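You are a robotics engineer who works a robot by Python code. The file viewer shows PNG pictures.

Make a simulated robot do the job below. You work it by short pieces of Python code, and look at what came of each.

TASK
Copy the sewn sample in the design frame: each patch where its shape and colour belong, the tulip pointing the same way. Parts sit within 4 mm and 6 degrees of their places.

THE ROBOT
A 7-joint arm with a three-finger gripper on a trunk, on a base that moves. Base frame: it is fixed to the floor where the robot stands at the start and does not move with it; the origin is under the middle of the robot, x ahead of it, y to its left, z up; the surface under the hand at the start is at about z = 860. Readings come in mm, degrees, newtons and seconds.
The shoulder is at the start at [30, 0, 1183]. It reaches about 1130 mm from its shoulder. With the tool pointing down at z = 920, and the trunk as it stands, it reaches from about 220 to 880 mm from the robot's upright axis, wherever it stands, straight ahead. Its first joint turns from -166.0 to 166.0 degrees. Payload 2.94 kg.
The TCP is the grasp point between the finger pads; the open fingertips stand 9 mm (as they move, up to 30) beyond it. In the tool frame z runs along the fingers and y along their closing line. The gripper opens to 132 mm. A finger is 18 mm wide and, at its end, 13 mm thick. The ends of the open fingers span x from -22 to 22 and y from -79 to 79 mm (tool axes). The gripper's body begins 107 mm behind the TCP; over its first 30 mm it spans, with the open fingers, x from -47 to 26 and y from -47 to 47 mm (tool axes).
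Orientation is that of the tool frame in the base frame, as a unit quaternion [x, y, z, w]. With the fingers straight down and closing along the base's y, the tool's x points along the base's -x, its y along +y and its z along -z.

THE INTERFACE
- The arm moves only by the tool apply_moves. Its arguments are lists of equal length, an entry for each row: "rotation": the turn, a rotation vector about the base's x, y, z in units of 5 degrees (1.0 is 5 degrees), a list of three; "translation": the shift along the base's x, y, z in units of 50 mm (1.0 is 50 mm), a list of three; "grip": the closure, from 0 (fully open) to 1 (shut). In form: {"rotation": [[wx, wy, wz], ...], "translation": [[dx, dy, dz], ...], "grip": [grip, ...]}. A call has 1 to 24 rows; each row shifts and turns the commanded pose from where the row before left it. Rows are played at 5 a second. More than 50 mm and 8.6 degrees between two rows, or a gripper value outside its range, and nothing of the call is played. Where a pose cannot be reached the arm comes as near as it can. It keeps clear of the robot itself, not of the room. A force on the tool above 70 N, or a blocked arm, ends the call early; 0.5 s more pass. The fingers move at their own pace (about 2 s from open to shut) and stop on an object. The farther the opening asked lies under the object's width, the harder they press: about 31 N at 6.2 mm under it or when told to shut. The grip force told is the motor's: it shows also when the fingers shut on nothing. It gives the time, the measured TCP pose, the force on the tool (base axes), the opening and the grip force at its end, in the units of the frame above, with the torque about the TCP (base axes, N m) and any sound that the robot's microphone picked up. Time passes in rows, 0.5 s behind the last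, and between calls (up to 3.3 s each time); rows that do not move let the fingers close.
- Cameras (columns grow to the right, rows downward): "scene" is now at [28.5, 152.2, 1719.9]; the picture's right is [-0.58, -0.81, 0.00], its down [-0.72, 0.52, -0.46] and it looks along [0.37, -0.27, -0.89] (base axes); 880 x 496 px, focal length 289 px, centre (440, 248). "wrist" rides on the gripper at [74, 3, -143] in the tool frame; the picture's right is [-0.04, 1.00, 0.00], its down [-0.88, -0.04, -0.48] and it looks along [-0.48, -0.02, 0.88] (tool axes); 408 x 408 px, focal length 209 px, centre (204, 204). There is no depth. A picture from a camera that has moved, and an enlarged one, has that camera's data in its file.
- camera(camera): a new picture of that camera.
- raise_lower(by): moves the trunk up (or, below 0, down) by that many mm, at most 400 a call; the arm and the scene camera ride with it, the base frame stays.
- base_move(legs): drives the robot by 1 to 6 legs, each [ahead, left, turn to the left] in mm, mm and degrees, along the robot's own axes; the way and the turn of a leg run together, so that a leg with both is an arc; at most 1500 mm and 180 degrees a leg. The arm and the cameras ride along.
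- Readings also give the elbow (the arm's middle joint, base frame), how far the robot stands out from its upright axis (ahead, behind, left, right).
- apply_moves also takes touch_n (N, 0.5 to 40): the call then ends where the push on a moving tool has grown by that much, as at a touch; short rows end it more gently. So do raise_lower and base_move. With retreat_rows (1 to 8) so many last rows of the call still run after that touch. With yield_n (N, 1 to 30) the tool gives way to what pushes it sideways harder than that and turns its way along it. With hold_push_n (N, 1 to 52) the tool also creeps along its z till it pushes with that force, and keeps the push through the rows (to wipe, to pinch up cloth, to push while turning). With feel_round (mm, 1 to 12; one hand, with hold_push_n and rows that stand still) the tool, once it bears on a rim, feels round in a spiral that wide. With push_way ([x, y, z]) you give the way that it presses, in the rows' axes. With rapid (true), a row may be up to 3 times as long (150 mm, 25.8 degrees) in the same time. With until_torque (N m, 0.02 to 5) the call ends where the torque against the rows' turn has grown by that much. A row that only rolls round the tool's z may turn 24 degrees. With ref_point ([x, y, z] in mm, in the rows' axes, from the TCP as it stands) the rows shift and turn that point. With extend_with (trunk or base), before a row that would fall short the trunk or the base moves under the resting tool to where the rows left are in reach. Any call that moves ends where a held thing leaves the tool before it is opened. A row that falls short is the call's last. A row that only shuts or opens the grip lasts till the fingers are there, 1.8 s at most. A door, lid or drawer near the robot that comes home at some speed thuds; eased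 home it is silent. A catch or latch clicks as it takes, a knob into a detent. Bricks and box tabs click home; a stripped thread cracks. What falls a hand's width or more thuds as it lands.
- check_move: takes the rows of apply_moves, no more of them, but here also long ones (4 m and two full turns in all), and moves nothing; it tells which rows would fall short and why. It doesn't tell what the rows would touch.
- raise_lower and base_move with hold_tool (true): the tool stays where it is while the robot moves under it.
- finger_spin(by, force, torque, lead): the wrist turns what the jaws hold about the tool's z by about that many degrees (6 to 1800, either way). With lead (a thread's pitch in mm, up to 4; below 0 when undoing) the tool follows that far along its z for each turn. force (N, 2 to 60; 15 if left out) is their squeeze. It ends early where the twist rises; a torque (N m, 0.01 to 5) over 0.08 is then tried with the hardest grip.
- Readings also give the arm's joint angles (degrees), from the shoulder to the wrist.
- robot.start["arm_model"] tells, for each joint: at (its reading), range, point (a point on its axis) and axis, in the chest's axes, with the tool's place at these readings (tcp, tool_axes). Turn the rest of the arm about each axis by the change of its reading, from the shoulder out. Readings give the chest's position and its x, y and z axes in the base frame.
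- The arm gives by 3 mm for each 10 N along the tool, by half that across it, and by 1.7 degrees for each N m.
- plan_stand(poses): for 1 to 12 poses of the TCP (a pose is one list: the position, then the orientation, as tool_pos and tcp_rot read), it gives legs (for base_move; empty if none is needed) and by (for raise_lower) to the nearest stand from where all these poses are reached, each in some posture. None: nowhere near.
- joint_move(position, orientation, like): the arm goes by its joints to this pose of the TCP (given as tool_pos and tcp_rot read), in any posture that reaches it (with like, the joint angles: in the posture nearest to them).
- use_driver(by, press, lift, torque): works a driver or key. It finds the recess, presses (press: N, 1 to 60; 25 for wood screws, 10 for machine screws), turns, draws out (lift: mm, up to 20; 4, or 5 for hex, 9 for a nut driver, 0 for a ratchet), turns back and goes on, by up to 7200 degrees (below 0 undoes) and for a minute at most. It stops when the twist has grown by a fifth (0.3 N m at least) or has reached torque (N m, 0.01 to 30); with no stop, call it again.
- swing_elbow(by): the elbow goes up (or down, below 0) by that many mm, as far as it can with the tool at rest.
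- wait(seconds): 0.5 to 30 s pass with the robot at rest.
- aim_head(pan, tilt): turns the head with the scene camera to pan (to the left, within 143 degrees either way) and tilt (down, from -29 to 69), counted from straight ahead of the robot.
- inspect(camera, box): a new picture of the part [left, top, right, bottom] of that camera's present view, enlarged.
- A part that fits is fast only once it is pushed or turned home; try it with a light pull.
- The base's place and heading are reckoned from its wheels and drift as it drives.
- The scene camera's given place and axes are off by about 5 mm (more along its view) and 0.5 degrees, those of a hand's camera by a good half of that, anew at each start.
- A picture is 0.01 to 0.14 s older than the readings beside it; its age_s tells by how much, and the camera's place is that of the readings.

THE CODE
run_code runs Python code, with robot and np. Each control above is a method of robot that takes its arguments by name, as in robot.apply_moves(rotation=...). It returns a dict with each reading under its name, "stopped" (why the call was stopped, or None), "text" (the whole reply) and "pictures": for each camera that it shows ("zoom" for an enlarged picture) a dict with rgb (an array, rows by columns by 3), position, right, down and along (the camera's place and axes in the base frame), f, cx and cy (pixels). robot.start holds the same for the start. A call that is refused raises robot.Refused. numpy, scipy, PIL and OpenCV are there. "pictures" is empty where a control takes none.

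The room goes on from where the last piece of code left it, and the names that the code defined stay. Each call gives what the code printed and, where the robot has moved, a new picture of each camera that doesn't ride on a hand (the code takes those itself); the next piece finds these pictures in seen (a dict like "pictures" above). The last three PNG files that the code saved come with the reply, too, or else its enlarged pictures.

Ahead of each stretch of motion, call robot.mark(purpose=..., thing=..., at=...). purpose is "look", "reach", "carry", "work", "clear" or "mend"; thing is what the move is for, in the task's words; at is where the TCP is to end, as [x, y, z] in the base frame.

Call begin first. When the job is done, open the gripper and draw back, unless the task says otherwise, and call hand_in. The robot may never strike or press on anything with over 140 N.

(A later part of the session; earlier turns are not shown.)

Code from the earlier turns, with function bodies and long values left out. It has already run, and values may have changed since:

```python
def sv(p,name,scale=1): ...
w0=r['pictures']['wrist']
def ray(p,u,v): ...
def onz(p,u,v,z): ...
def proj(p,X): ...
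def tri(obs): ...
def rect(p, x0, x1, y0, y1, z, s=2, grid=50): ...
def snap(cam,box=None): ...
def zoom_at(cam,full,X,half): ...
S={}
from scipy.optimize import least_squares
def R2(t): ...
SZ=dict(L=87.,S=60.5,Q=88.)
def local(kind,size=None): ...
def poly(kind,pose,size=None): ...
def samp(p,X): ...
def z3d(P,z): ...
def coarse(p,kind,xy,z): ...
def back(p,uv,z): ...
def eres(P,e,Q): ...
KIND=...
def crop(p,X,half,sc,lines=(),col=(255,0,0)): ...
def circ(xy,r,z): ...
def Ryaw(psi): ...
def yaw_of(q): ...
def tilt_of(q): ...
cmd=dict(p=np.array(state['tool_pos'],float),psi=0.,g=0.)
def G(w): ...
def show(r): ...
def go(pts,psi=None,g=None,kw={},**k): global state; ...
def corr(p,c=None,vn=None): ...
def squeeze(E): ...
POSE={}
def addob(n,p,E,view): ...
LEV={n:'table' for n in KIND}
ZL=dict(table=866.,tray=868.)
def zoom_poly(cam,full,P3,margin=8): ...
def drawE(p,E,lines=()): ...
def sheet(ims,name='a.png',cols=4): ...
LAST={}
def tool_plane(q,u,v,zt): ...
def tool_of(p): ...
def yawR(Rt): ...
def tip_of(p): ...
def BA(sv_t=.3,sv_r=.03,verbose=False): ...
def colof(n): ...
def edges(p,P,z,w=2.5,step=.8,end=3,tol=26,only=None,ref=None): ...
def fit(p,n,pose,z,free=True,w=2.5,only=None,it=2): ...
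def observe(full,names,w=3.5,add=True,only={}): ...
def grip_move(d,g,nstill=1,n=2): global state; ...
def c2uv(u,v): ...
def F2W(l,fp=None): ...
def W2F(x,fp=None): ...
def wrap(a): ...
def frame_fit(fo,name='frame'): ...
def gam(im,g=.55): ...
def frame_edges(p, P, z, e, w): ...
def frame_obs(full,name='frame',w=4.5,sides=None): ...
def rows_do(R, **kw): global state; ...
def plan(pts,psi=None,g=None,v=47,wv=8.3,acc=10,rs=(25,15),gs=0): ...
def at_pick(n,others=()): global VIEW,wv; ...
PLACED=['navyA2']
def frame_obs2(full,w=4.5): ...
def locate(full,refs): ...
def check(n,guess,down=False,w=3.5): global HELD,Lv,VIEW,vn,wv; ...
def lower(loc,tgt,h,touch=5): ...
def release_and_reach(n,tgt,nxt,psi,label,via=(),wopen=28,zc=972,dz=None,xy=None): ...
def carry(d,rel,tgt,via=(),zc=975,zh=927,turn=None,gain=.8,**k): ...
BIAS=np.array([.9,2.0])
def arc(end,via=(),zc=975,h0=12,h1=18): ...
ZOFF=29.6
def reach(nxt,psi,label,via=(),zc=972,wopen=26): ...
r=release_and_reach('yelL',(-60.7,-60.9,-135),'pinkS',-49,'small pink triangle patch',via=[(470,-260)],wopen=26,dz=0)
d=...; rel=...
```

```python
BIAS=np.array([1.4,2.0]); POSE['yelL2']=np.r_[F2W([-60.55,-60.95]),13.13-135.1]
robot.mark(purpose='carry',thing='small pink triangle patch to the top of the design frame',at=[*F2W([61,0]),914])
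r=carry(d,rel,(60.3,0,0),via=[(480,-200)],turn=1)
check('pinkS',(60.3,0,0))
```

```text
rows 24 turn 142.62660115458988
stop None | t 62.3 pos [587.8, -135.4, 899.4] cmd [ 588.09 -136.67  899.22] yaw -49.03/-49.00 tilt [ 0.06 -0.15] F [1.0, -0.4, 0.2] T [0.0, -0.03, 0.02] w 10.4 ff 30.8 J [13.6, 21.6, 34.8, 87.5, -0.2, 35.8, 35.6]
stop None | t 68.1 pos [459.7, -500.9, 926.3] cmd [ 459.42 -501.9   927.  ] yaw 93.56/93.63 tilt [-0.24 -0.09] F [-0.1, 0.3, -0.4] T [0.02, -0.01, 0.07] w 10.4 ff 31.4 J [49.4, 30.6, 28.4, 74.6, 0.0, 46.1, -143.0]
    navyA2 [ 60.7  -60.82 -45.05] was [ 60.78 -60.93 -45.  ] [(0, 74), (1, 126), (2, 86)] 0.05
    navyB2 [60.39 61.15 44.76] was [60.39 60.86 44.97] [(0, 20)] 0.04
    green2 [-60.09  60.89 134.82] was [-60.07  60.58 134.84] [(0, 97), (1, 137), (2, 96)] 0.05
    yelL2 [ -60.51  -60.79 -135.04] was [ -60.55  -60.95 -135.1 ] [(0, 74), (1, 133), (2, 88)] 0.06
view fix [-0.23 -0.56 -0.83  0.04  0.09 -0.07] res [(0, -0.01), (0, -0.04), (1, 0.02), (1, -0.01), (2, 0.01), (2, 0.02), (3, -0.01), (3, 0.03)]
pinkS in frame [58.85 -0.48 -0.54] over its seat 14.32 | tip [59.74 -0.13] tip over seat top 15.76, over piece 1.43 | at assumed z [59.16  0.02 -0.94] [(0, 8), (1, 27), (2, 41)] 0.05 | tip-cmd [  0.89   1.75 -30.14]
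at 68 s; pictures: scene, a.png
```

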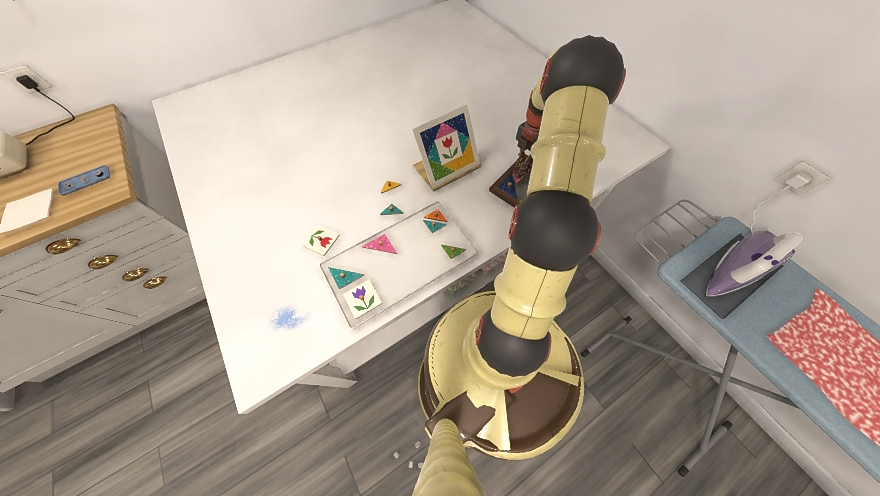

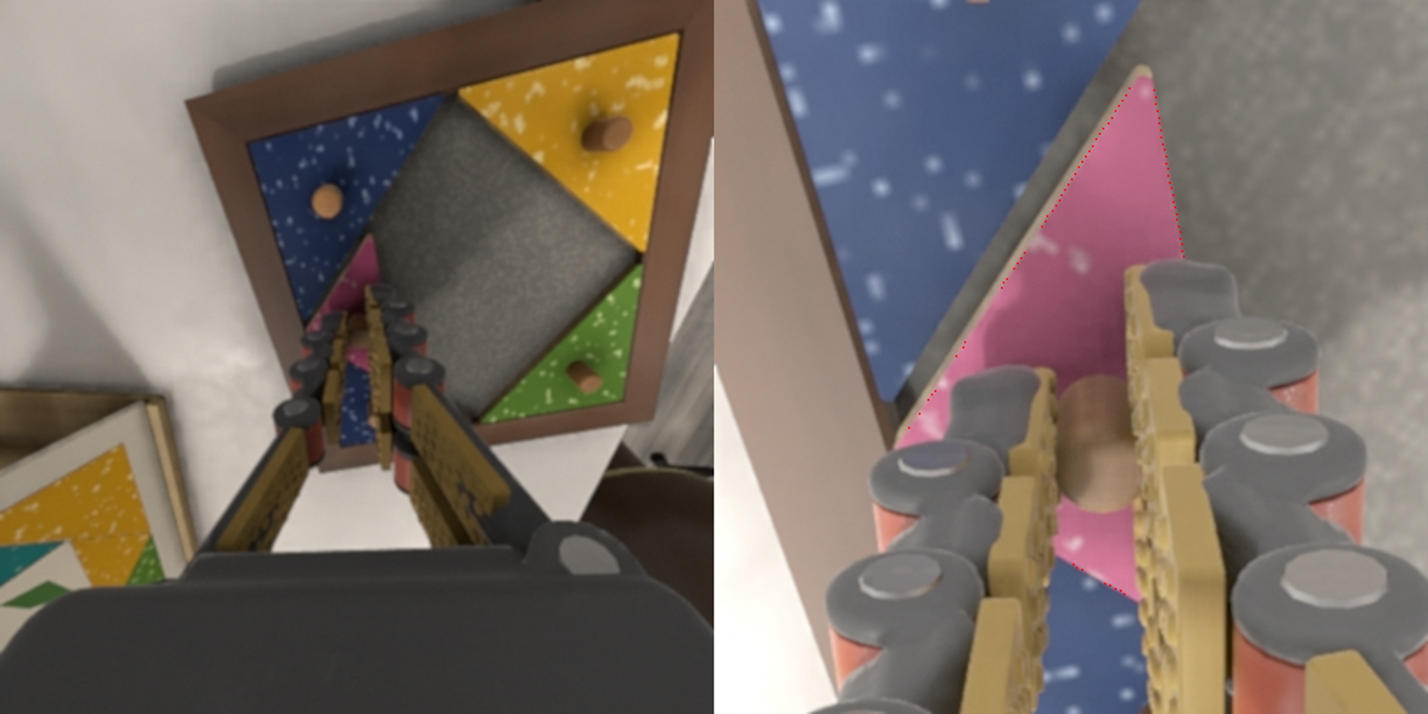

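```python
for m in ('navyA2','green2','yelL2'): POSE[m]=(POSE[m]+LAST[m][:3])/2
r=lower(np.array([58.97,-.28,-.65]),(60.8,0,0),13.6)
check('pinkS',(60.8,0,0),down=True)
```

```text
shift [1.72 0.69] 0.6500000000000057 -13.6
stop None | t 69.4 pos [460.0, -499.4, 912.9] cmd [ 461.14 -501.21  913.4 ] yaw 93.97/94.28 tilt [-0.17  0.16] F [-0.4, 0.1, -1.2] T [-0.01, 0.03, -0.01] w 10.4 ff 30.7 J [49.4, 31.7, 28.8, 74.2, 0.0, 45.2, -143.4]
    navyA2 [ 60.69 -60.79 -45.  ] was [ 60.74 -60.88 -45.02] [(0, 74), (1, 124), (2, 87)] 0.06
    navyB2 [60.15 61.18 44.8 ] was [60.39 60.86 44.97] [(0, 20), (1, 14), (2, 9)] 0.05
    green2 [-60.08  60.92 134.81] was [-60.08  60.74 134.83] [(0, 97), (1, 135), (2, 97)] 0.06
    yelL2 [ -60.53  -60.81 -135.04] was [ -60.53  -60.87 -135.07] [(0, 75), (1, 134), (2, 86)] 0.06
view fix [ 0.98 -1.57 -0.26 -0.   -0.02 -0.07] res [(0, -0.01), (0, -0.02), (1, 0.0), (2, 0.01), (2, -0.01), (3, -0.01), (3, 0.02)]
pinkS in frame [60.04 -0.3  -0.14] over its seat 1.36 | tip [60.88  0.24] tip over seat top 2.68, over piece 1.32 | at assumed z [60.25  0.12 -0.39] [(0, 10), (1, 26), (2, 55)] 0.04 | tip-cmd [  0.2    1.68 -29.62]
at 69 s; pictures: scene, a.png
```

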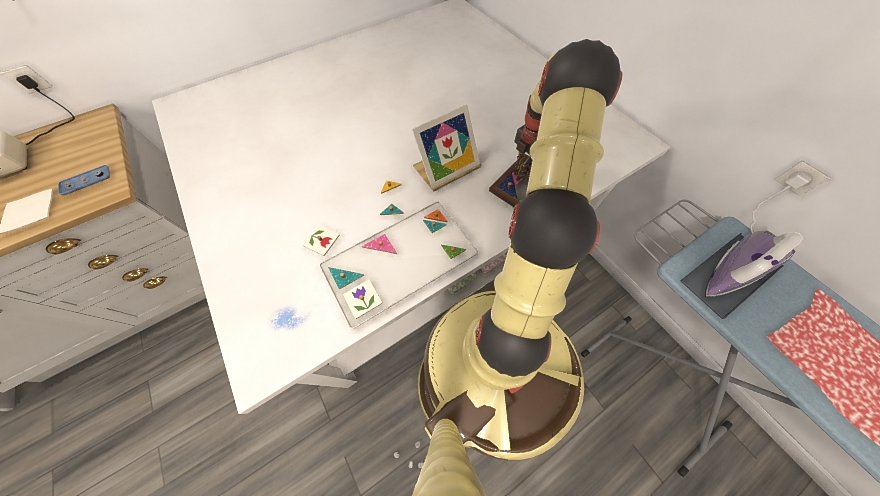

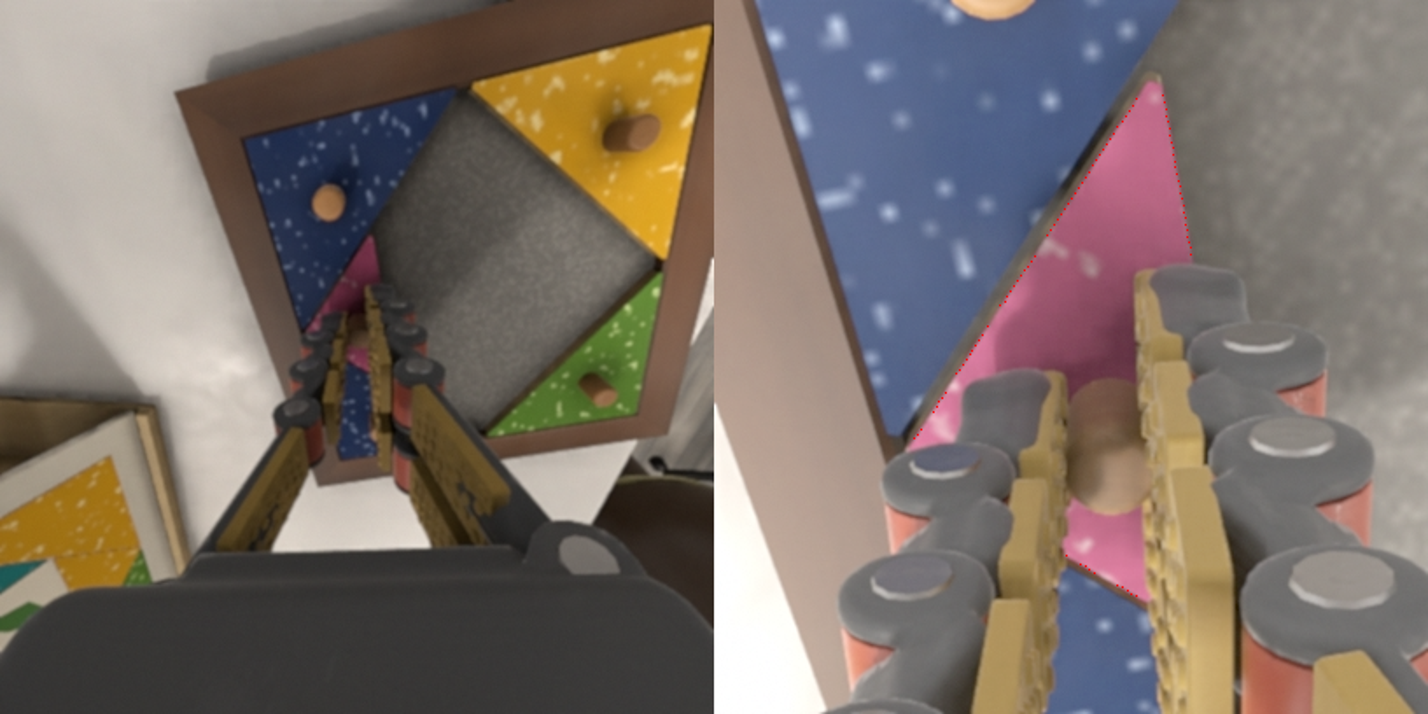

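```python
X,res=tri([(corr(w0),151,308),(corr(S['sample']),210,141)]); print('easel top left',X,res)
assert X[1]<-200
r=release_and_reach('pinkS',(61.2,0,0),'yelS',50,'small yellow triangle patch',via=[(500,-120)],wopen=26,dz=-.5)
if r: d,rel=at_pick('yelS',['tealA'])
```

```text
easel top left [ 725.42 -219.65 1053.09] [array([-0.6,  0.6]), array([-0.9,  2. ])]
nudge [1.01 0.32] 0.1414187959819344 -0.5
stop None | t 70.4 pos [461.5, -500.3, 913.4] cmd [ 462.15 -500.89  912.9 ] yaw 93.97/94.42 tilt [-0.17  0.16] F [-0.7, -0.1, 0.0] T [0.0, 0.0, 0.01] w 25.9 ff 0.2 J [49.3, 31.8, 28.7, 74.1, 0.0, 45.3, -143.3]
    navyA2 [ 60.73 -60.85 -45.05] was [ 60.74 -60.88 -45.02] [(0, 71), (1, 117), (2, 89)] 0.05
    navyB2 [60.19 61.08 44.7 ] was [60.39 60.86 44.97] [(0, 34), (1, 27), (2, 45)] 0.09
    green2 [-60.07  60.89 134.83] was [-60.08  60.74 134.83] [(0, 96), (1, 136), (2, 91)] 0.05
    yelL2 [ -60.47  -60.84 -135.02] was [ -60.53  -60.87 -135.07] [(0, 79), (1, 134), (2, 84)] 0.05
view fix [ 1.53  0.52 -0.26 -0.03 -0.02 -0.03] res [(0, -0.01), (0, -0.01), (1, -0.0), (2, 0.0), (2, 0.01), (3, -0.0), (3, 0.01)]
pinkS in frame [61.13  0.   -0.05] over its seat 0.83 | tip [61.92  0.53] tip over seat top 2.80, over piece 1.97 | at assumed z [61.31  0.25 -0.29] [(0, 35), (1, 33), (2, 43)] 0.04 | tip-cmd [  0.14   1.87 -29.  ]
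stop None | t 75.2 pos [717.4, -94.9, 898.6] cmd [717.54 -94.98 898.85] yaw 50.16/50.00 tilt [0.01 0.26] F [0.5, -0.7, -1.4] T [0.0, 0.0, 0.02] w 25.9 ff 0.1 J [8.1, 37.2, 27.1, 68.3, 0.6, 47.1, -58.7]
wrist yelS [718.74 -91.67  -6.77  62.09] d [-0.2   1.31 -0.06] [(0, 37), (1, 43), (2, 29)] 0.04
wrist tealA [618.2  -40.74 -31.17  62.12] d [-1.05  1.66  0.09] [(0, 55), (1, 70), (2, 55)] 0.04
knob - tip [ 0.7   1.39 -1.91] angle rel. to hand -56.97390150515628
at 75 s; pictures: scene, b.png, a.png
```

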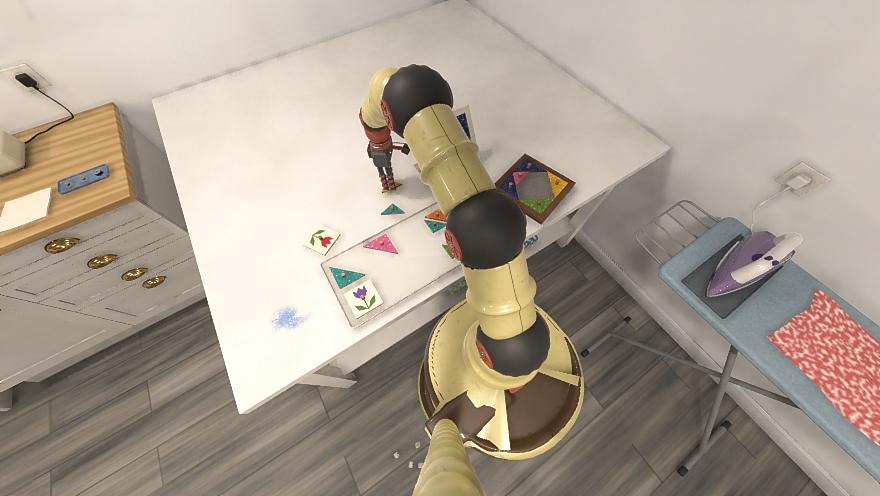

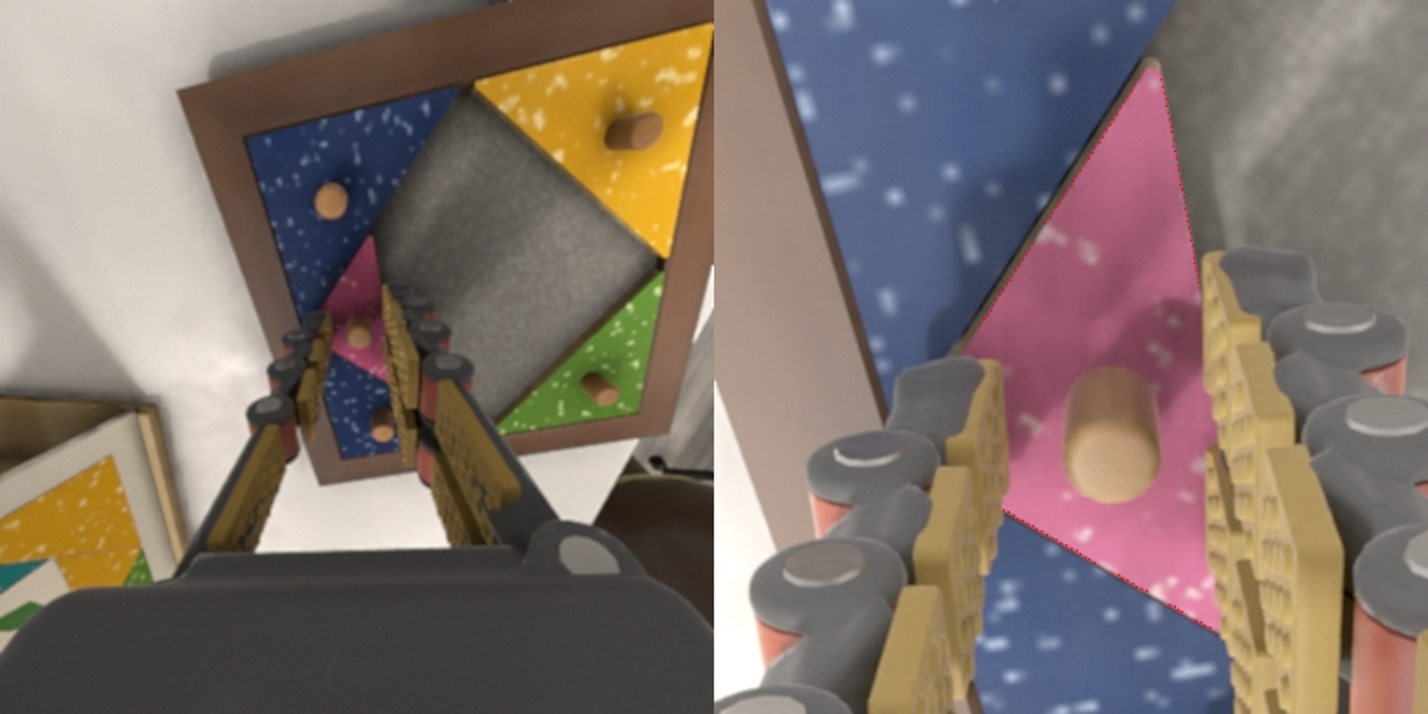

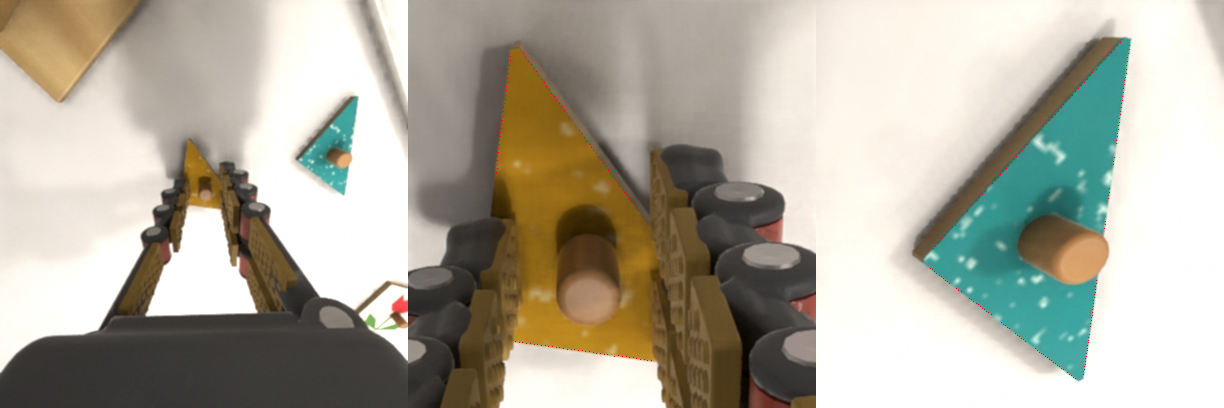

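```python
BIAS=np.array([1.0,1.9])
robot.mark(purpose='carry',thing='small yellow triangle patch to the bottom of the design frame',at=[*F2W([-61,0]),914])
r=carry(d,rel,(-60.8,0,180),via=[(490,-130)],turn=-1,wv=8.55)
check('yelS',(-60.8,0,180))
```

```text
rows 25 turn -159.89609849484373
stop None | t 76.2 pos [717.4, -93.0, 899.0] cmd [718.64 -94.32 899.57] yaw 49.69/50.00 tilt [-0.09  0.46] F [-0.4, 0.1, 0.1] T [-0.01, 0.0, 0.0] w 10.4 ff 30.0 J [8.0, 37.3, 27.0, 68.2, 0.6, 47.3, -58.0]
Traceback (most recent call last):
  File "code37", line 4, in <module>
    r=carry(d,rel,(-60.8,0,180),via=[(490,-130)],turn=-1,wv=8.55)
  File "code28", line 10, in carry
    if len(R)+len(R0_)>23: rows_do(R0_); return rows_do(R)
                                                ~~~~~~~^^^
  File "code21", line 7, in rows_do
    r=robot.apply_moves(translation=(R[:,:3]/50).tolist(),rotation=[[0,0,float(a/5)] for a in R[:,3]],grip=R[:,4].tolist(),**kw); state=r
Refused: rotation must be a list of 1 to 24 entries
at 76 s; pictures: scene
```

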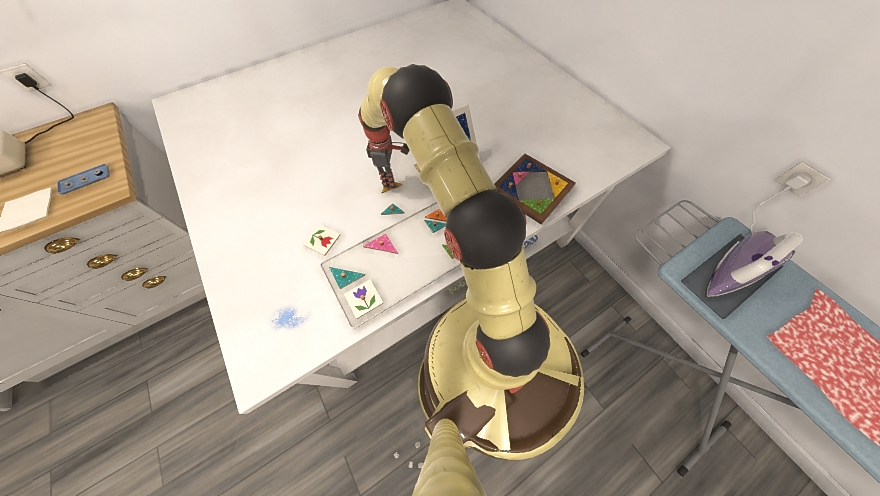

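```python
r=go(arc([*F2W((-60.8,0)),927],[(490,-130)],975,h0=20,h1=8),cmd['psi']-159.9,rs=(12,6),wv=8.5)
check('yelS',(-60.8,0,180))
```

```text
stop None | t 82.0 pos [341.1, -527.5, 926.2] cmd [ 341.89 -529.31  927.  ] yaw -110.11/-109.90 tilt [-0.19 -0.13] F [0.4, 0.6, 0.3] T [0.03, 0.02, 0.04] w 10.4 ff 30.7 J [59.5, 24.1, 32.0, 81.8, -0.1, 41.7, 50.6]
    navyA2 [ 60.76 -60.9  -45.  ] was [ 60.74 -60.88 -45.02] [(0, 79), (1, 128), (2, 86)] 0.05
    navyB2 [60.3  60.8  44.94] was [60.39 60.86 44.97] [(0, 27), (1, 132), (2, 48)] 0.05
    green2 [-60.01  60.6  134.8 ] was [-60.08  60.74 134.83] [(0, 94), (1, 120), (2, 96)] 0.15
    yelL2 [ -60.4   -61.29 -134.75] was [ -60.53  -60.87 -135.07] [(0, 53), (1, 49), (2, 34)] 0.09
    pinkS2 [61.26  0.18 -0.06] was [61.31  0.25 -0.29] [(0, 55), (1, 81), (2, 61)] 0.06
view fix [ 0.85  0.32  0.23 -0.06 -0.07 -0.05] res [(0, 0.01), (1, -0.01), (1, 0.02), (2, -0.02), (2, -0.01), (3, 0.01)]
yelS in frame [-60.84  -0.95 179.28] over its seat 12.10 | tip [-61.41  -0.69] tip over seat top 15.30, over piece 3.20 | at assumed z [-60.85  -0.95 179.27] [(1, 29), (2, 45)] 0.03 | tip-cmd [  0.56   1.09 -30.6 ]
at 82 s; pictures: scene, a.png
```

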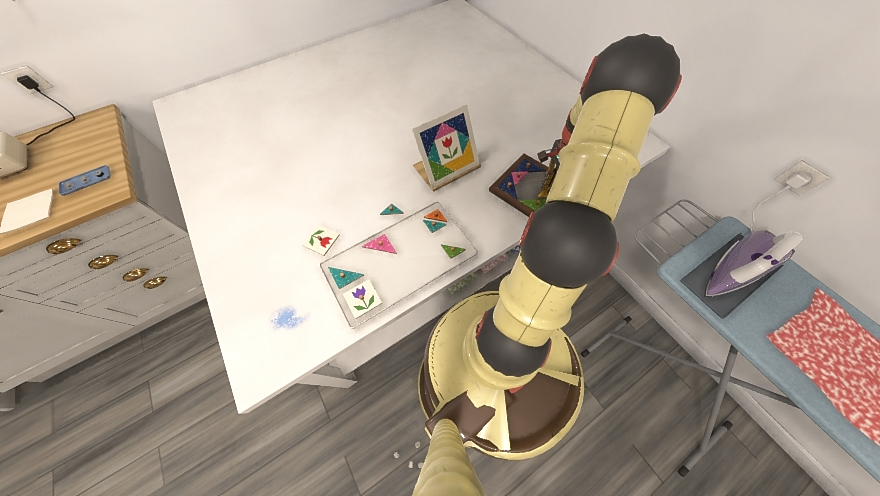

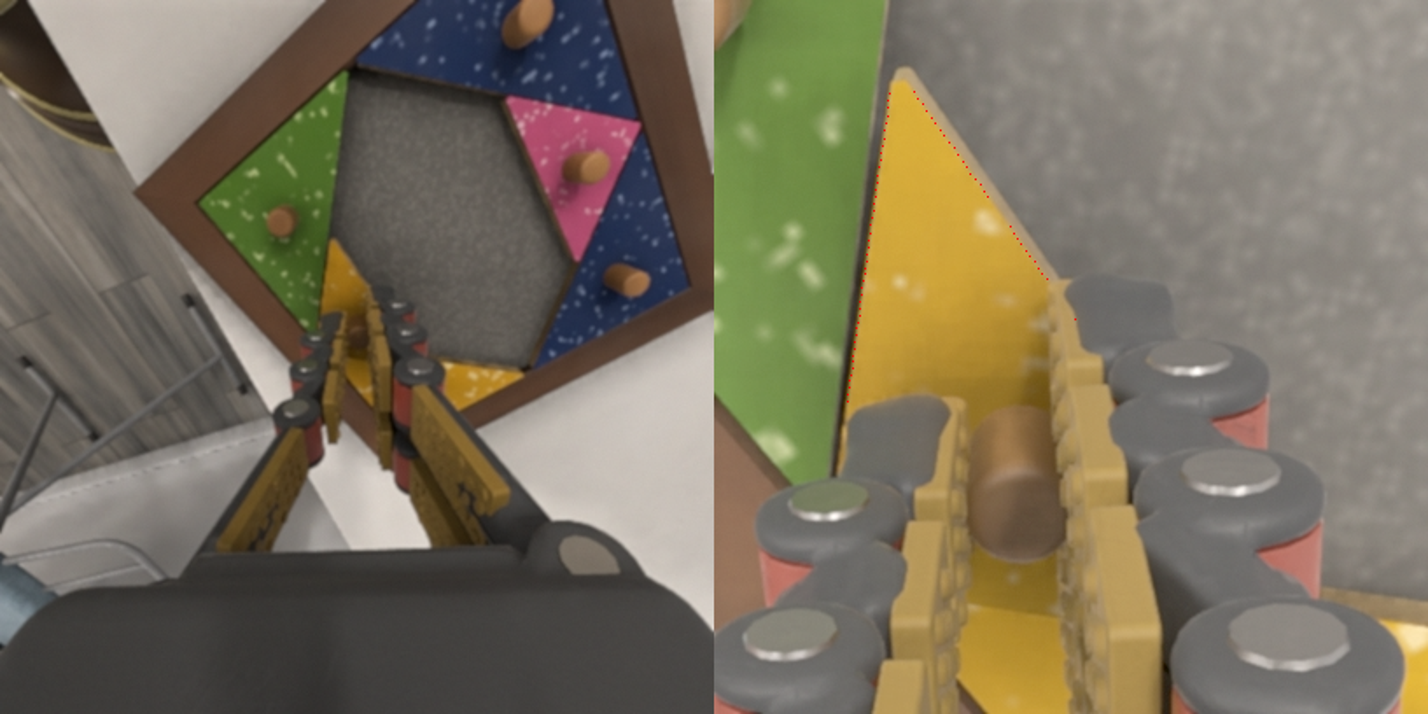

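```python
POSE['pinkS2']=LAST['pinkS2'][:3].copy(); POSE['navyB2']=(POSE['navyB2']+LAST['navyB2'][:3])/2
r=lower(np.array([-60.75,-.95,179.3]),(-60.8,0,180),13.0)
check('yelS',(-60.8,0,180),down=True)
```

```text
shift [-0.26  0.91] 0.6999999999999886 -13.0
stop None | t 83.3 pos [341.4, -526.9, 914.2] cmd [ 341.62 -528.4   914.  ] yaw -109.54/-109.20 tilt [-0.09 -0.07] F [0.7, 0.2, 0.5] T [0.0, 0.01, 0.0] w 10.4 ff 31.1 J [59.4, 25.0, 32.5, 81.5, -0.2, 40.7, 50.1]
    navyA2 [ 60.73 -60.87 -45.01] was [ 60.74 -60.88 -45.02] [(0, 79), (1, 127), (2, 87)] 0.06
    navyB2 [60.24 60.84 44.96] was [60.35 60.83 44.95] [(0, 21), (1, 133), (2, 45)] 0.05
    green2 [-60.04  60.65 134.8 ] was [-60.08  60.74 134.83] [(0, 89), (1, 126), (2, 97)] 0.13
    yelL2 [ -60.42  -61.25 -134.8 ] was [ -60.53  -60.87 -135.07] [(0, 49), (1, 51), (2, 35)] 0.1
    pinkS2 [61.24  0.18 -0.04] was [61.26  0.18 -0.06] [(0, 58), (1, 81), (2, 60)] 0.07
view fix [ 1.73  0.52 -0.23  0.02 -0.07 -0.  ] res [(0, 0.01), (1, -0.01), (1, 0.0), (2, -0.01), (2, -0.0)]
yelS in frame [-60.53  -0.43 179.83] over its seat 0.00 | tip [-61.18  -0.22] tip over seat top 2.83, over piece 2.83 | at assumed z [-60.52  -0.43 179.84] [(1, 29), (2, 44)] 0.03 | tip-cmd [  0.94   0.68 -30.07]
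at 83 s; pictures: scene, a.png
```

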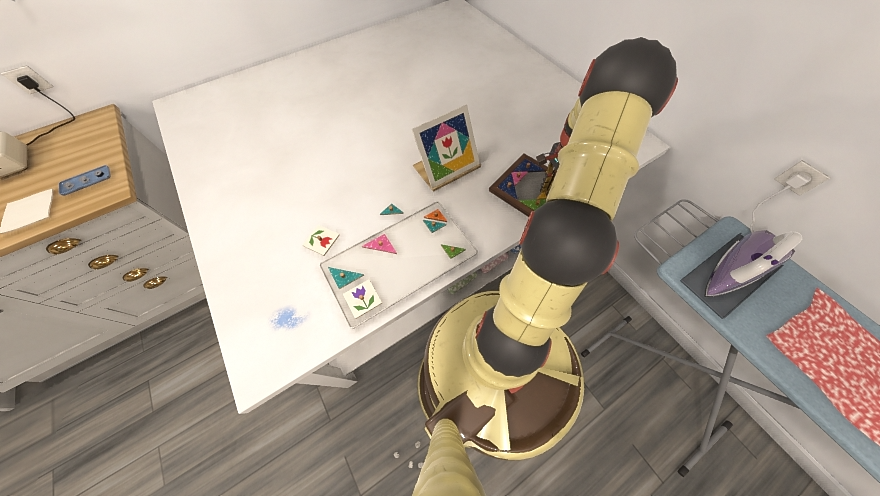

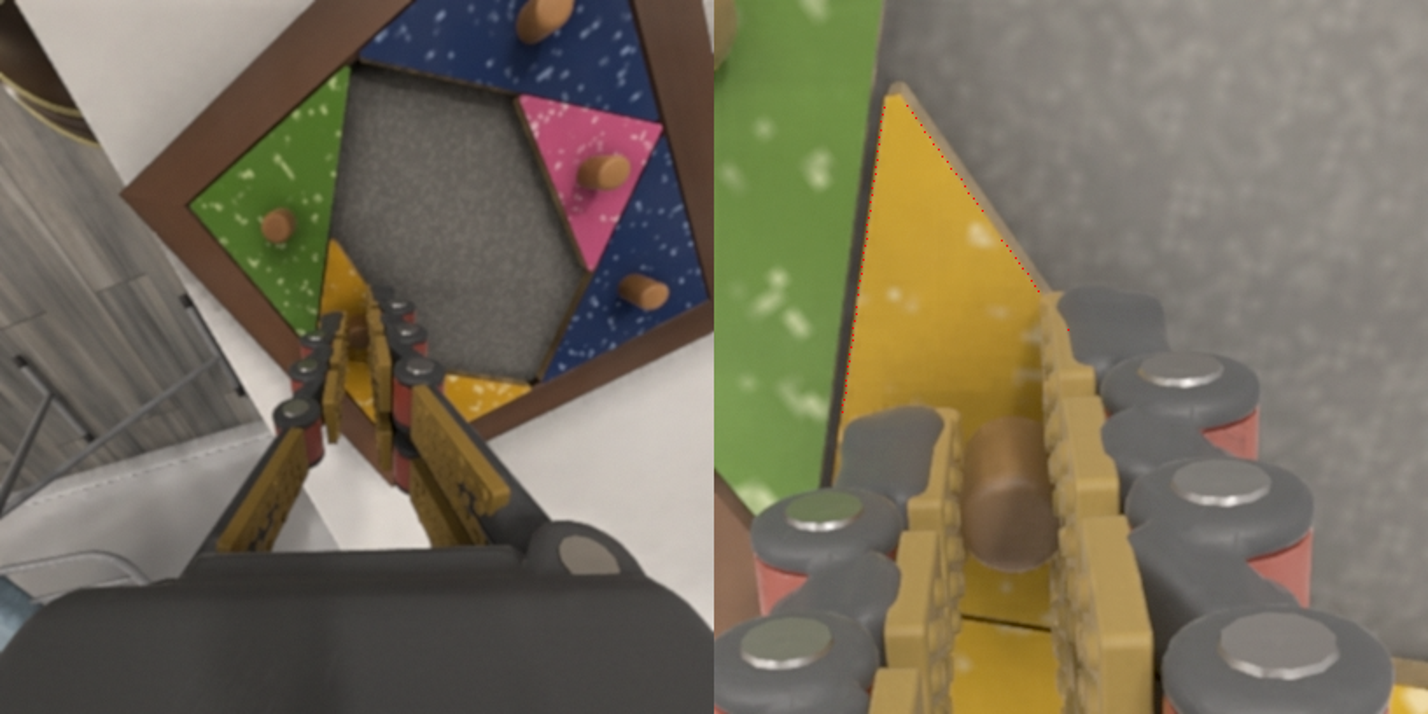

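```python
BIAS=np.array([.9,1.6])
r=release_and_reach('yelS',(-61.2,-.1,180),'tealA',-106,'small teal triangle patch on the table',via=[(470,-220)],wopen=26,dz=-.3)
if r: d,rel=at_pick('tealA',['pinkL'])
```

```text
nudge [-0.73  0.17] 0.16590788594118067 -0.3
stop None | t 84.1 pos [340.1, -528.8, 913.4] cmd [ 340.89 -528.23  913.7 ] yaw -108.96/-109.03 tilt [-0.19 -0.13] F [-0.3, -0.9, 0.0] T [0.0, 0.0, 0.01] w 26.2 ff 0.0 J [59.5, 25.1, 32.5, 81.5, -0.2, 40.7, 49.6]
    navyA2 [ 60.77 -60.89 -45.02] was [ 60.74 -60.88 -45.02] [(0, 77), (1, 125), (2, 87)] 0.05
    navyB2 [60.27 60.82 44.97] was [60.35 60.83 44.95] [(0, 19), (1, 134), (2, 46)] 0.05
    green2 [-60.04  60.65 134.76] was [-60.08  60.74 134.83] [(0, 88), (1, 92), (2, 95)] 0.13
    yelL2 [ -60.48  -61.12 -134.94] was [ -60.53  -60.87 -135.07] [(0, 34), (1, 53), (2, 88)] 0.09
    pinkS2 [61.28  0.17 -0.05] was [61.26  0.18 -0.06] [(0, 56), (1, 83), (2, 61)] 0.08
view fix [-0.33  1.57 -1.43 -0.02  0.05 -0.11] res [(0, 0.01), (1, -0.0), (1, -0.0), (2, -0.01), (2, -0.01)]
yelS in frame [ -61.92   -0.89 -178.26] over its seat -3.92 | tip [-62.19  -0.26] tip over seat top 2.81, over piece 6.74 | at assumed z [ -61.57   -0.35 -179.11] [(0, 11), (1, 43), (2, 44)] 0.41 | tip-cmd [  0.7    0.25 -29.79]
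NOT OK, staying
at 84 s; pictures: scene, a.png, b.png
```

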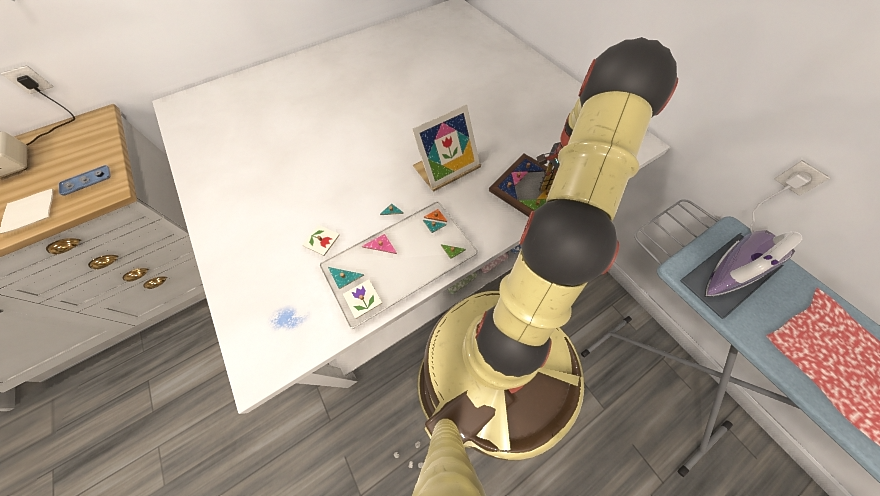

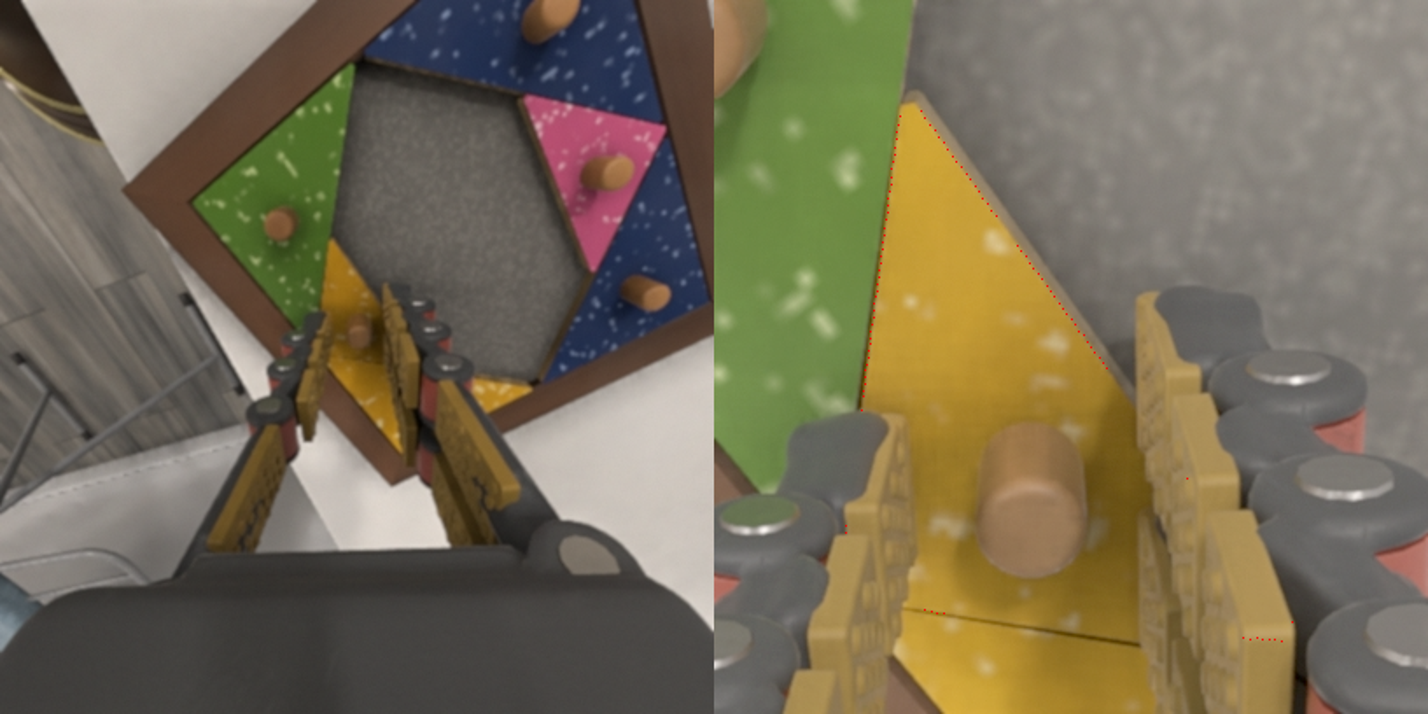

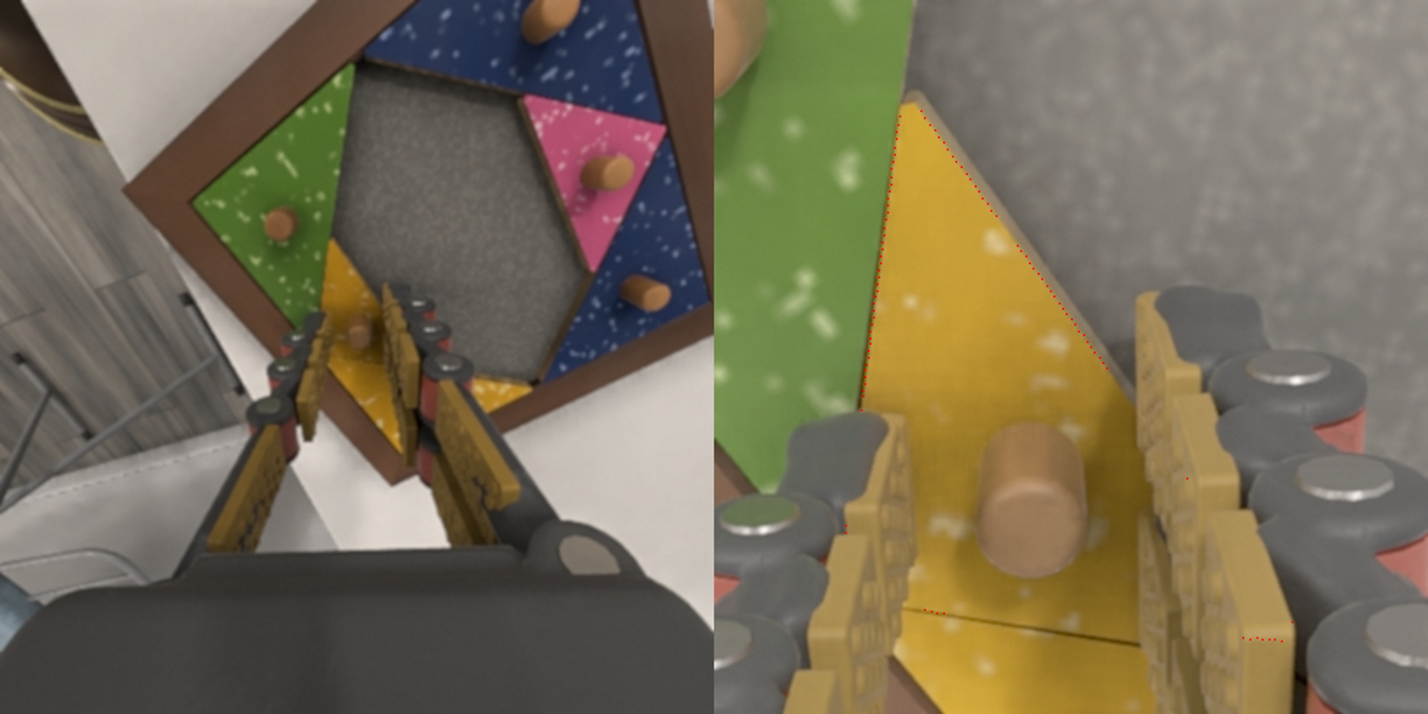

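```python
def fit(p,n,pose,z,free=True,w=2.5,only=None,it=2):
    kind=KIND[n]; x=np.array([*pose[:3],SZ[kind]])
    for i in range(it):
        E=edges(p,poly(kind,x,x[3]),z,w=w if i==0 else 1.6,only=only,ref=colof(n))
        Q=[(e,back(p,uv,z)) for e,uv in E]; x0=x.copy(); assert len(Q)>=1
        f=lambda x:np.concatenate([eres(poly(kind,x,x[3]),e,q) for e,q in Q]+[[(x[3]-SZ[kind])*(0.3 if free else 100)],(x[:3]-x0[:3])*.01])
        r=least_squares(f,x,loss='soft_l1',f_scale=.1); x=r.x
    return x,E,np.sqrt(np.mean(r.fun**2))
x,E,rms=fit(corr(HELD['p'],None,vn),'yelS',POSE['yelS2'],ZL['felt'],free=False,only=[1,2]); print(W2F(x),rms); POSE['yelS2']=x[:3]
assert np.linalg.norm(W2F(x)[:2]-[-61.2,0])<1
r=reach('tealA',-106,'small teal triangle patch on the table',via=[(470,-220)])
d,rel=at_pick('tealA',['pinkL'])
```

```text
[ -61.63   -0.36 -179.23] 0.032371850196435764
stop None | t 89.1 pos [618.2, -42.5, 898.4] cmd [618.35 -44.01 898.85] yaw -106.01/-106.00 tilt [-0.11 -0.23] F [0.0, 0.2, -0.1] T [0.02, -0.03, 0.05] w 26.2 ff 0.1 J [4.1, 23.3, 34.6, 84.4, -0.3, 37.5, 102.1]
wrist tealA [617.47 -42.8  -31.26  61.71] d [-1.78 -0.4   0.01] [(0, 30), (1, 45), (2, 29)] 0.04
wrist pinkL [516.44  58.57 -47.69  88.53] d [-1.75 -0.14 -0.05] [(0, 92), (1, 53), (2, 92)] 0.04
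knob - tip [-0.36 -0.57 -2.14] angle rel. to hand 74.77166871601344
at 89 s; pictures: scene, a.png
```

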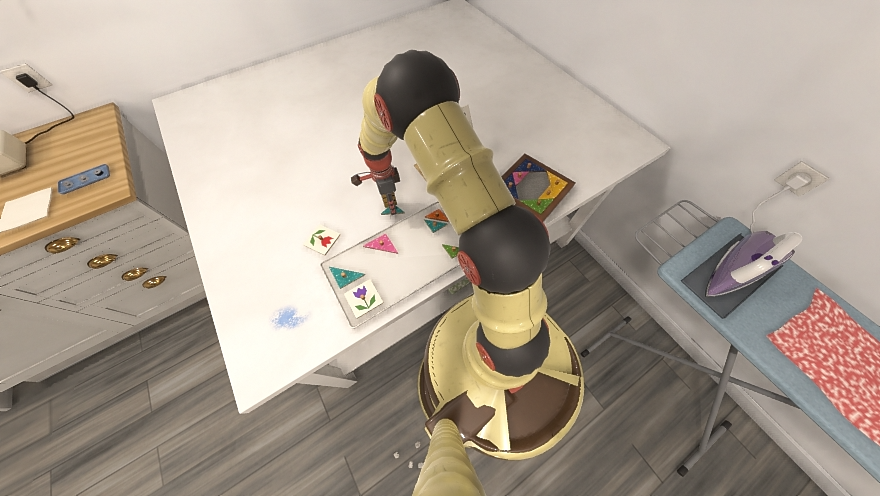

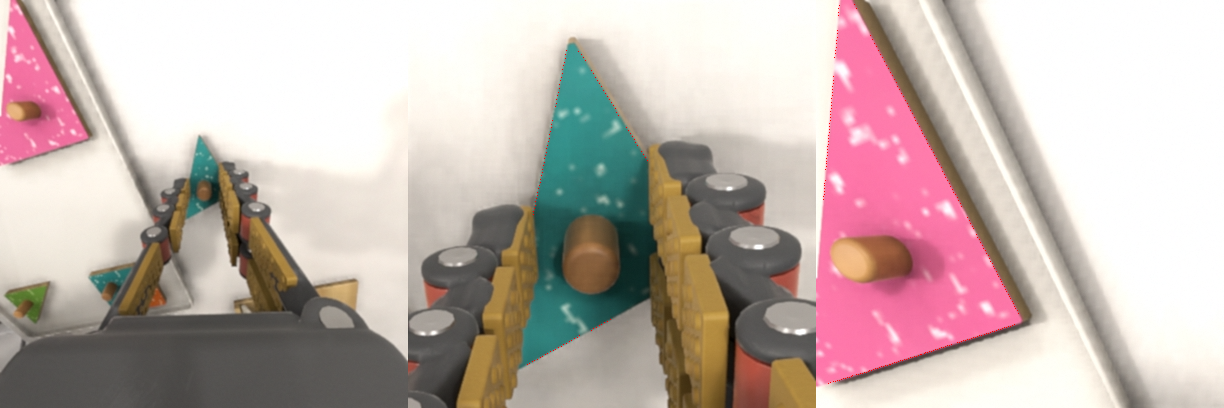

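```python
robot.mark(purpose='carry',thing='small teal triangle patch to the right side of the design frame',at=[*F2W([0,-61]),914])
r=carry(d,rel,(0,-60.8,-90),via=[(480,-200)])
check('tealA',(0,-60.8,-90))
```

```text
rows 20 turn -45.64166871601344
stop None | t 95.8 pos [414.7, -572.3, 928.2] cmd [ 415.01 -574.41  927.  ] yaw -151.76/-151.64 tilt [-0.14  0.08] F [0.4, -0.1, 0.4] T [-0.01, 0.02, -0.02] w 10.4 ff 30.6 J [56.2, 35.2, 25.6, 69.9, 0.0, 49.1, 95.5]
    navyA2 [ 60.65 -60.84 -44.92] was [ 60.74 -60.88 -45.02] [(0, 79), (1, 109), (2, 77)] 0.08
    navyB2 [60.14 60.99 44.98] was [60.35 60.83 44.95] [(0, 77), (1, 133), (2, 83)] 0.04
    green2 [-60.19  60.82 134.8 ] was [-60.08  60.74 134.83] [(0, 96), (1, 112), (2, 95)] 0.05
    yelL2 [ -60.65  -60.86 -134.98] was [ -60.53  -60.87 -135.07] [(0, 13), (1, 44), (2, 49)] 0.15
    pinkS2 [61.1   0.34 -0.05] was [61.26  0.18 -0.06] [(0, 54), (1, 81), (2, 58)] 0.08
    yelS2 [ -61.74   -0.26 -179.31] was [ -61.63   -0.36 -179.23] [(0, 45), (1, 79), (2, 67)] 0.06
view fix [ 0.09  1.56 -0.01  0.02  0.09  0.  ] res [(0, -0.05), (0, 0.04), (1, -0.02), (1, -0.03), (2, -0.0), (2, 0.02), (3, 0.02), (3, -0.0)]
tealA in frame [ -1.06 -61.29 -89.85] over its seat 14.19 | tip [ -1.15 -60.24] tip over seat top 17.23, over piece 3.04 | at assumed z [ -1.09 -61.32 -89.81] [(0, 25), (1, 42), (2, 10)] 0.04 | tip-cmd [ -0.35   1.88 -28.67]
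at 96 s; pictures: scene, a.png
```

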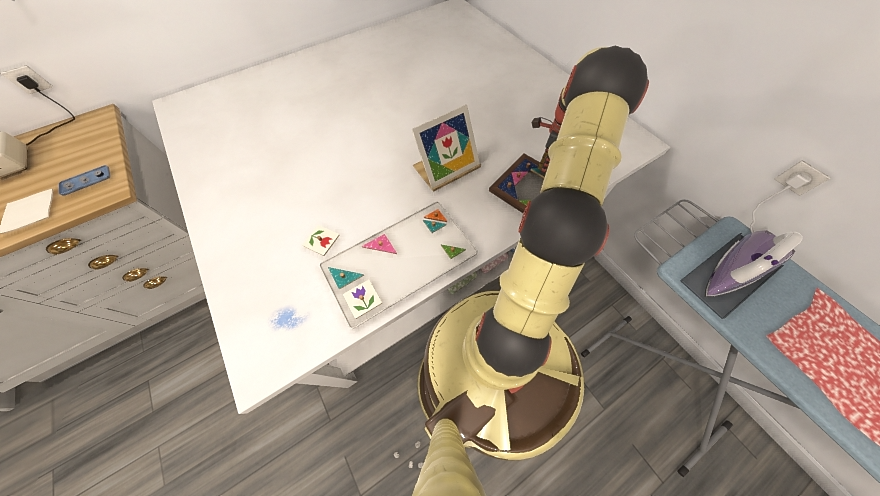

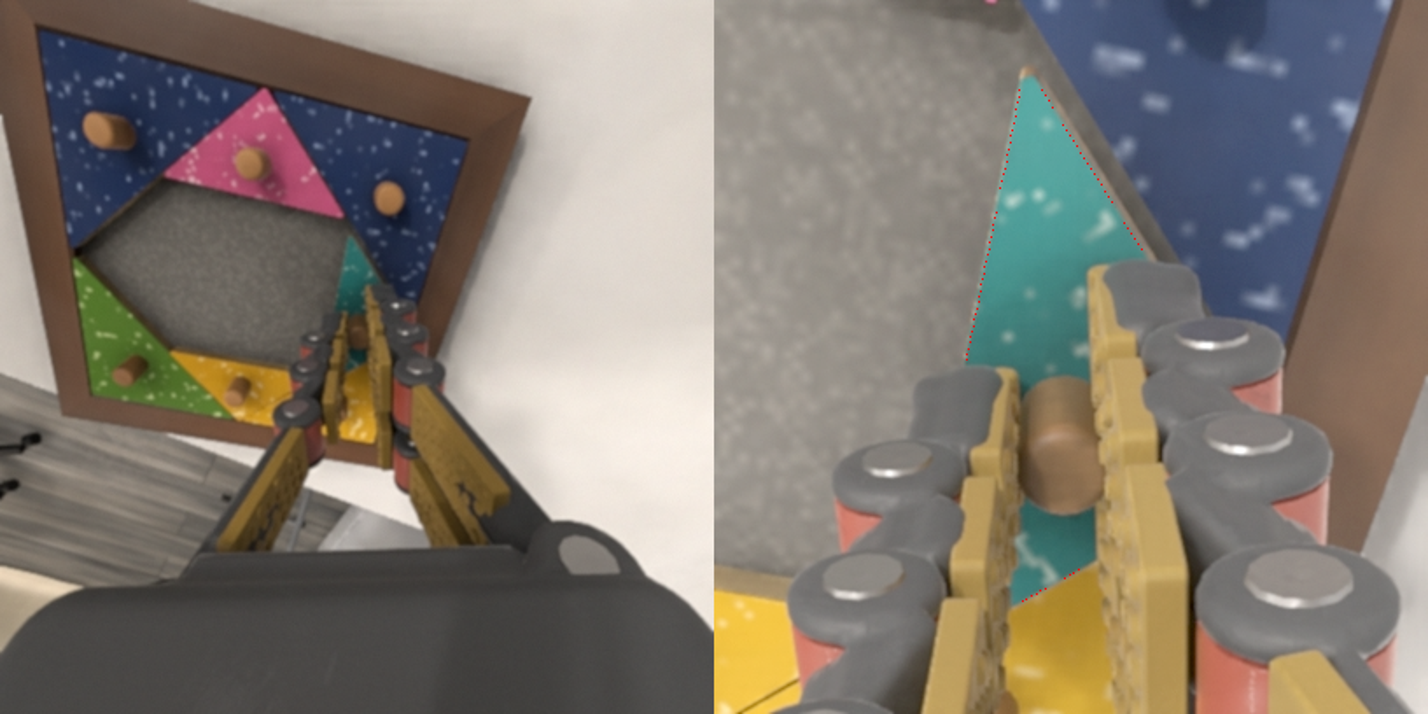

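```python
r=lower(HELD['loc'],(0,-60.9,-90),14.2)
check('tealA',(0,-60.9,-90),down=True)
```

```text
shift [0.96 0.64] -0.14820969018308006 -14.2
stop None | t 97.0 pos [415.2, -573.7, 912.6] cmd [ 415.97 -573.77  912.8 ] yaw -151.76/-151.79 tilt [-0.14  0.08] F [-0.1, 0.5, -0.3] T [0.01, -0.01, 0.01] w 10.4 ff 30.9 J [56.1, 36.2, 26.0, 69.6, 0.0, 48.0, 95.6]
    navyA2 [ 60.64 -60.85 -44.92] was [ 60.74 -60.88 -45.02] [(0, 79), (1, 93), (2, 82)] 0.08
    navyB2 [60.16 60.99 44.98] was [60.35 60.83 44.95] [(0, 77), (1, 133), (2, 82)] 0.04
    green2 [-60.17  60.82 134.79] was [-60.08  60.74 134.83] [(0, 96), (1, 113), (2, 95)] 0.05
    yelL2 [ -60.63  -60.82 -134.93] was [ -60.53  -60.87 -135.07] [(0, 13), (1, 40), (2, 53)] 0.15
    pinkS2 [61.1   0.32 -0.05] was [61.26  0.18 -0.06] [(0, 58), (1, 82), (2, 61)] 0.09
    yelS2 [ -61.7    -0.24 -179.29] was [ -61.63   -0.36 -179.23] [(0, 32), (1, 80), (2, 65)] 0.05
view fix [ 0.61  1.44 -0.26 -0.03  0.06 -0.01] res [(0, -0.0), (1, -0.01), (1, -0.02), (2, -0.02), (2, 0.02), (3, 0.0), (3, 0.01)]
tealA in frame [  0.58 -61.   -89.76] over its seat 0.33 | tip [  0.12 -59.96] tip over seat top 2.12, over piece 1.79 | at assumed z [  0.5  -61.06 -89.66] [(0, 25), (1, 39), (2, 12)] 0.05 | tip-cmd [ -0.13   1.81 -29.58]
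at 97 s; pictures: scene, a.png
```

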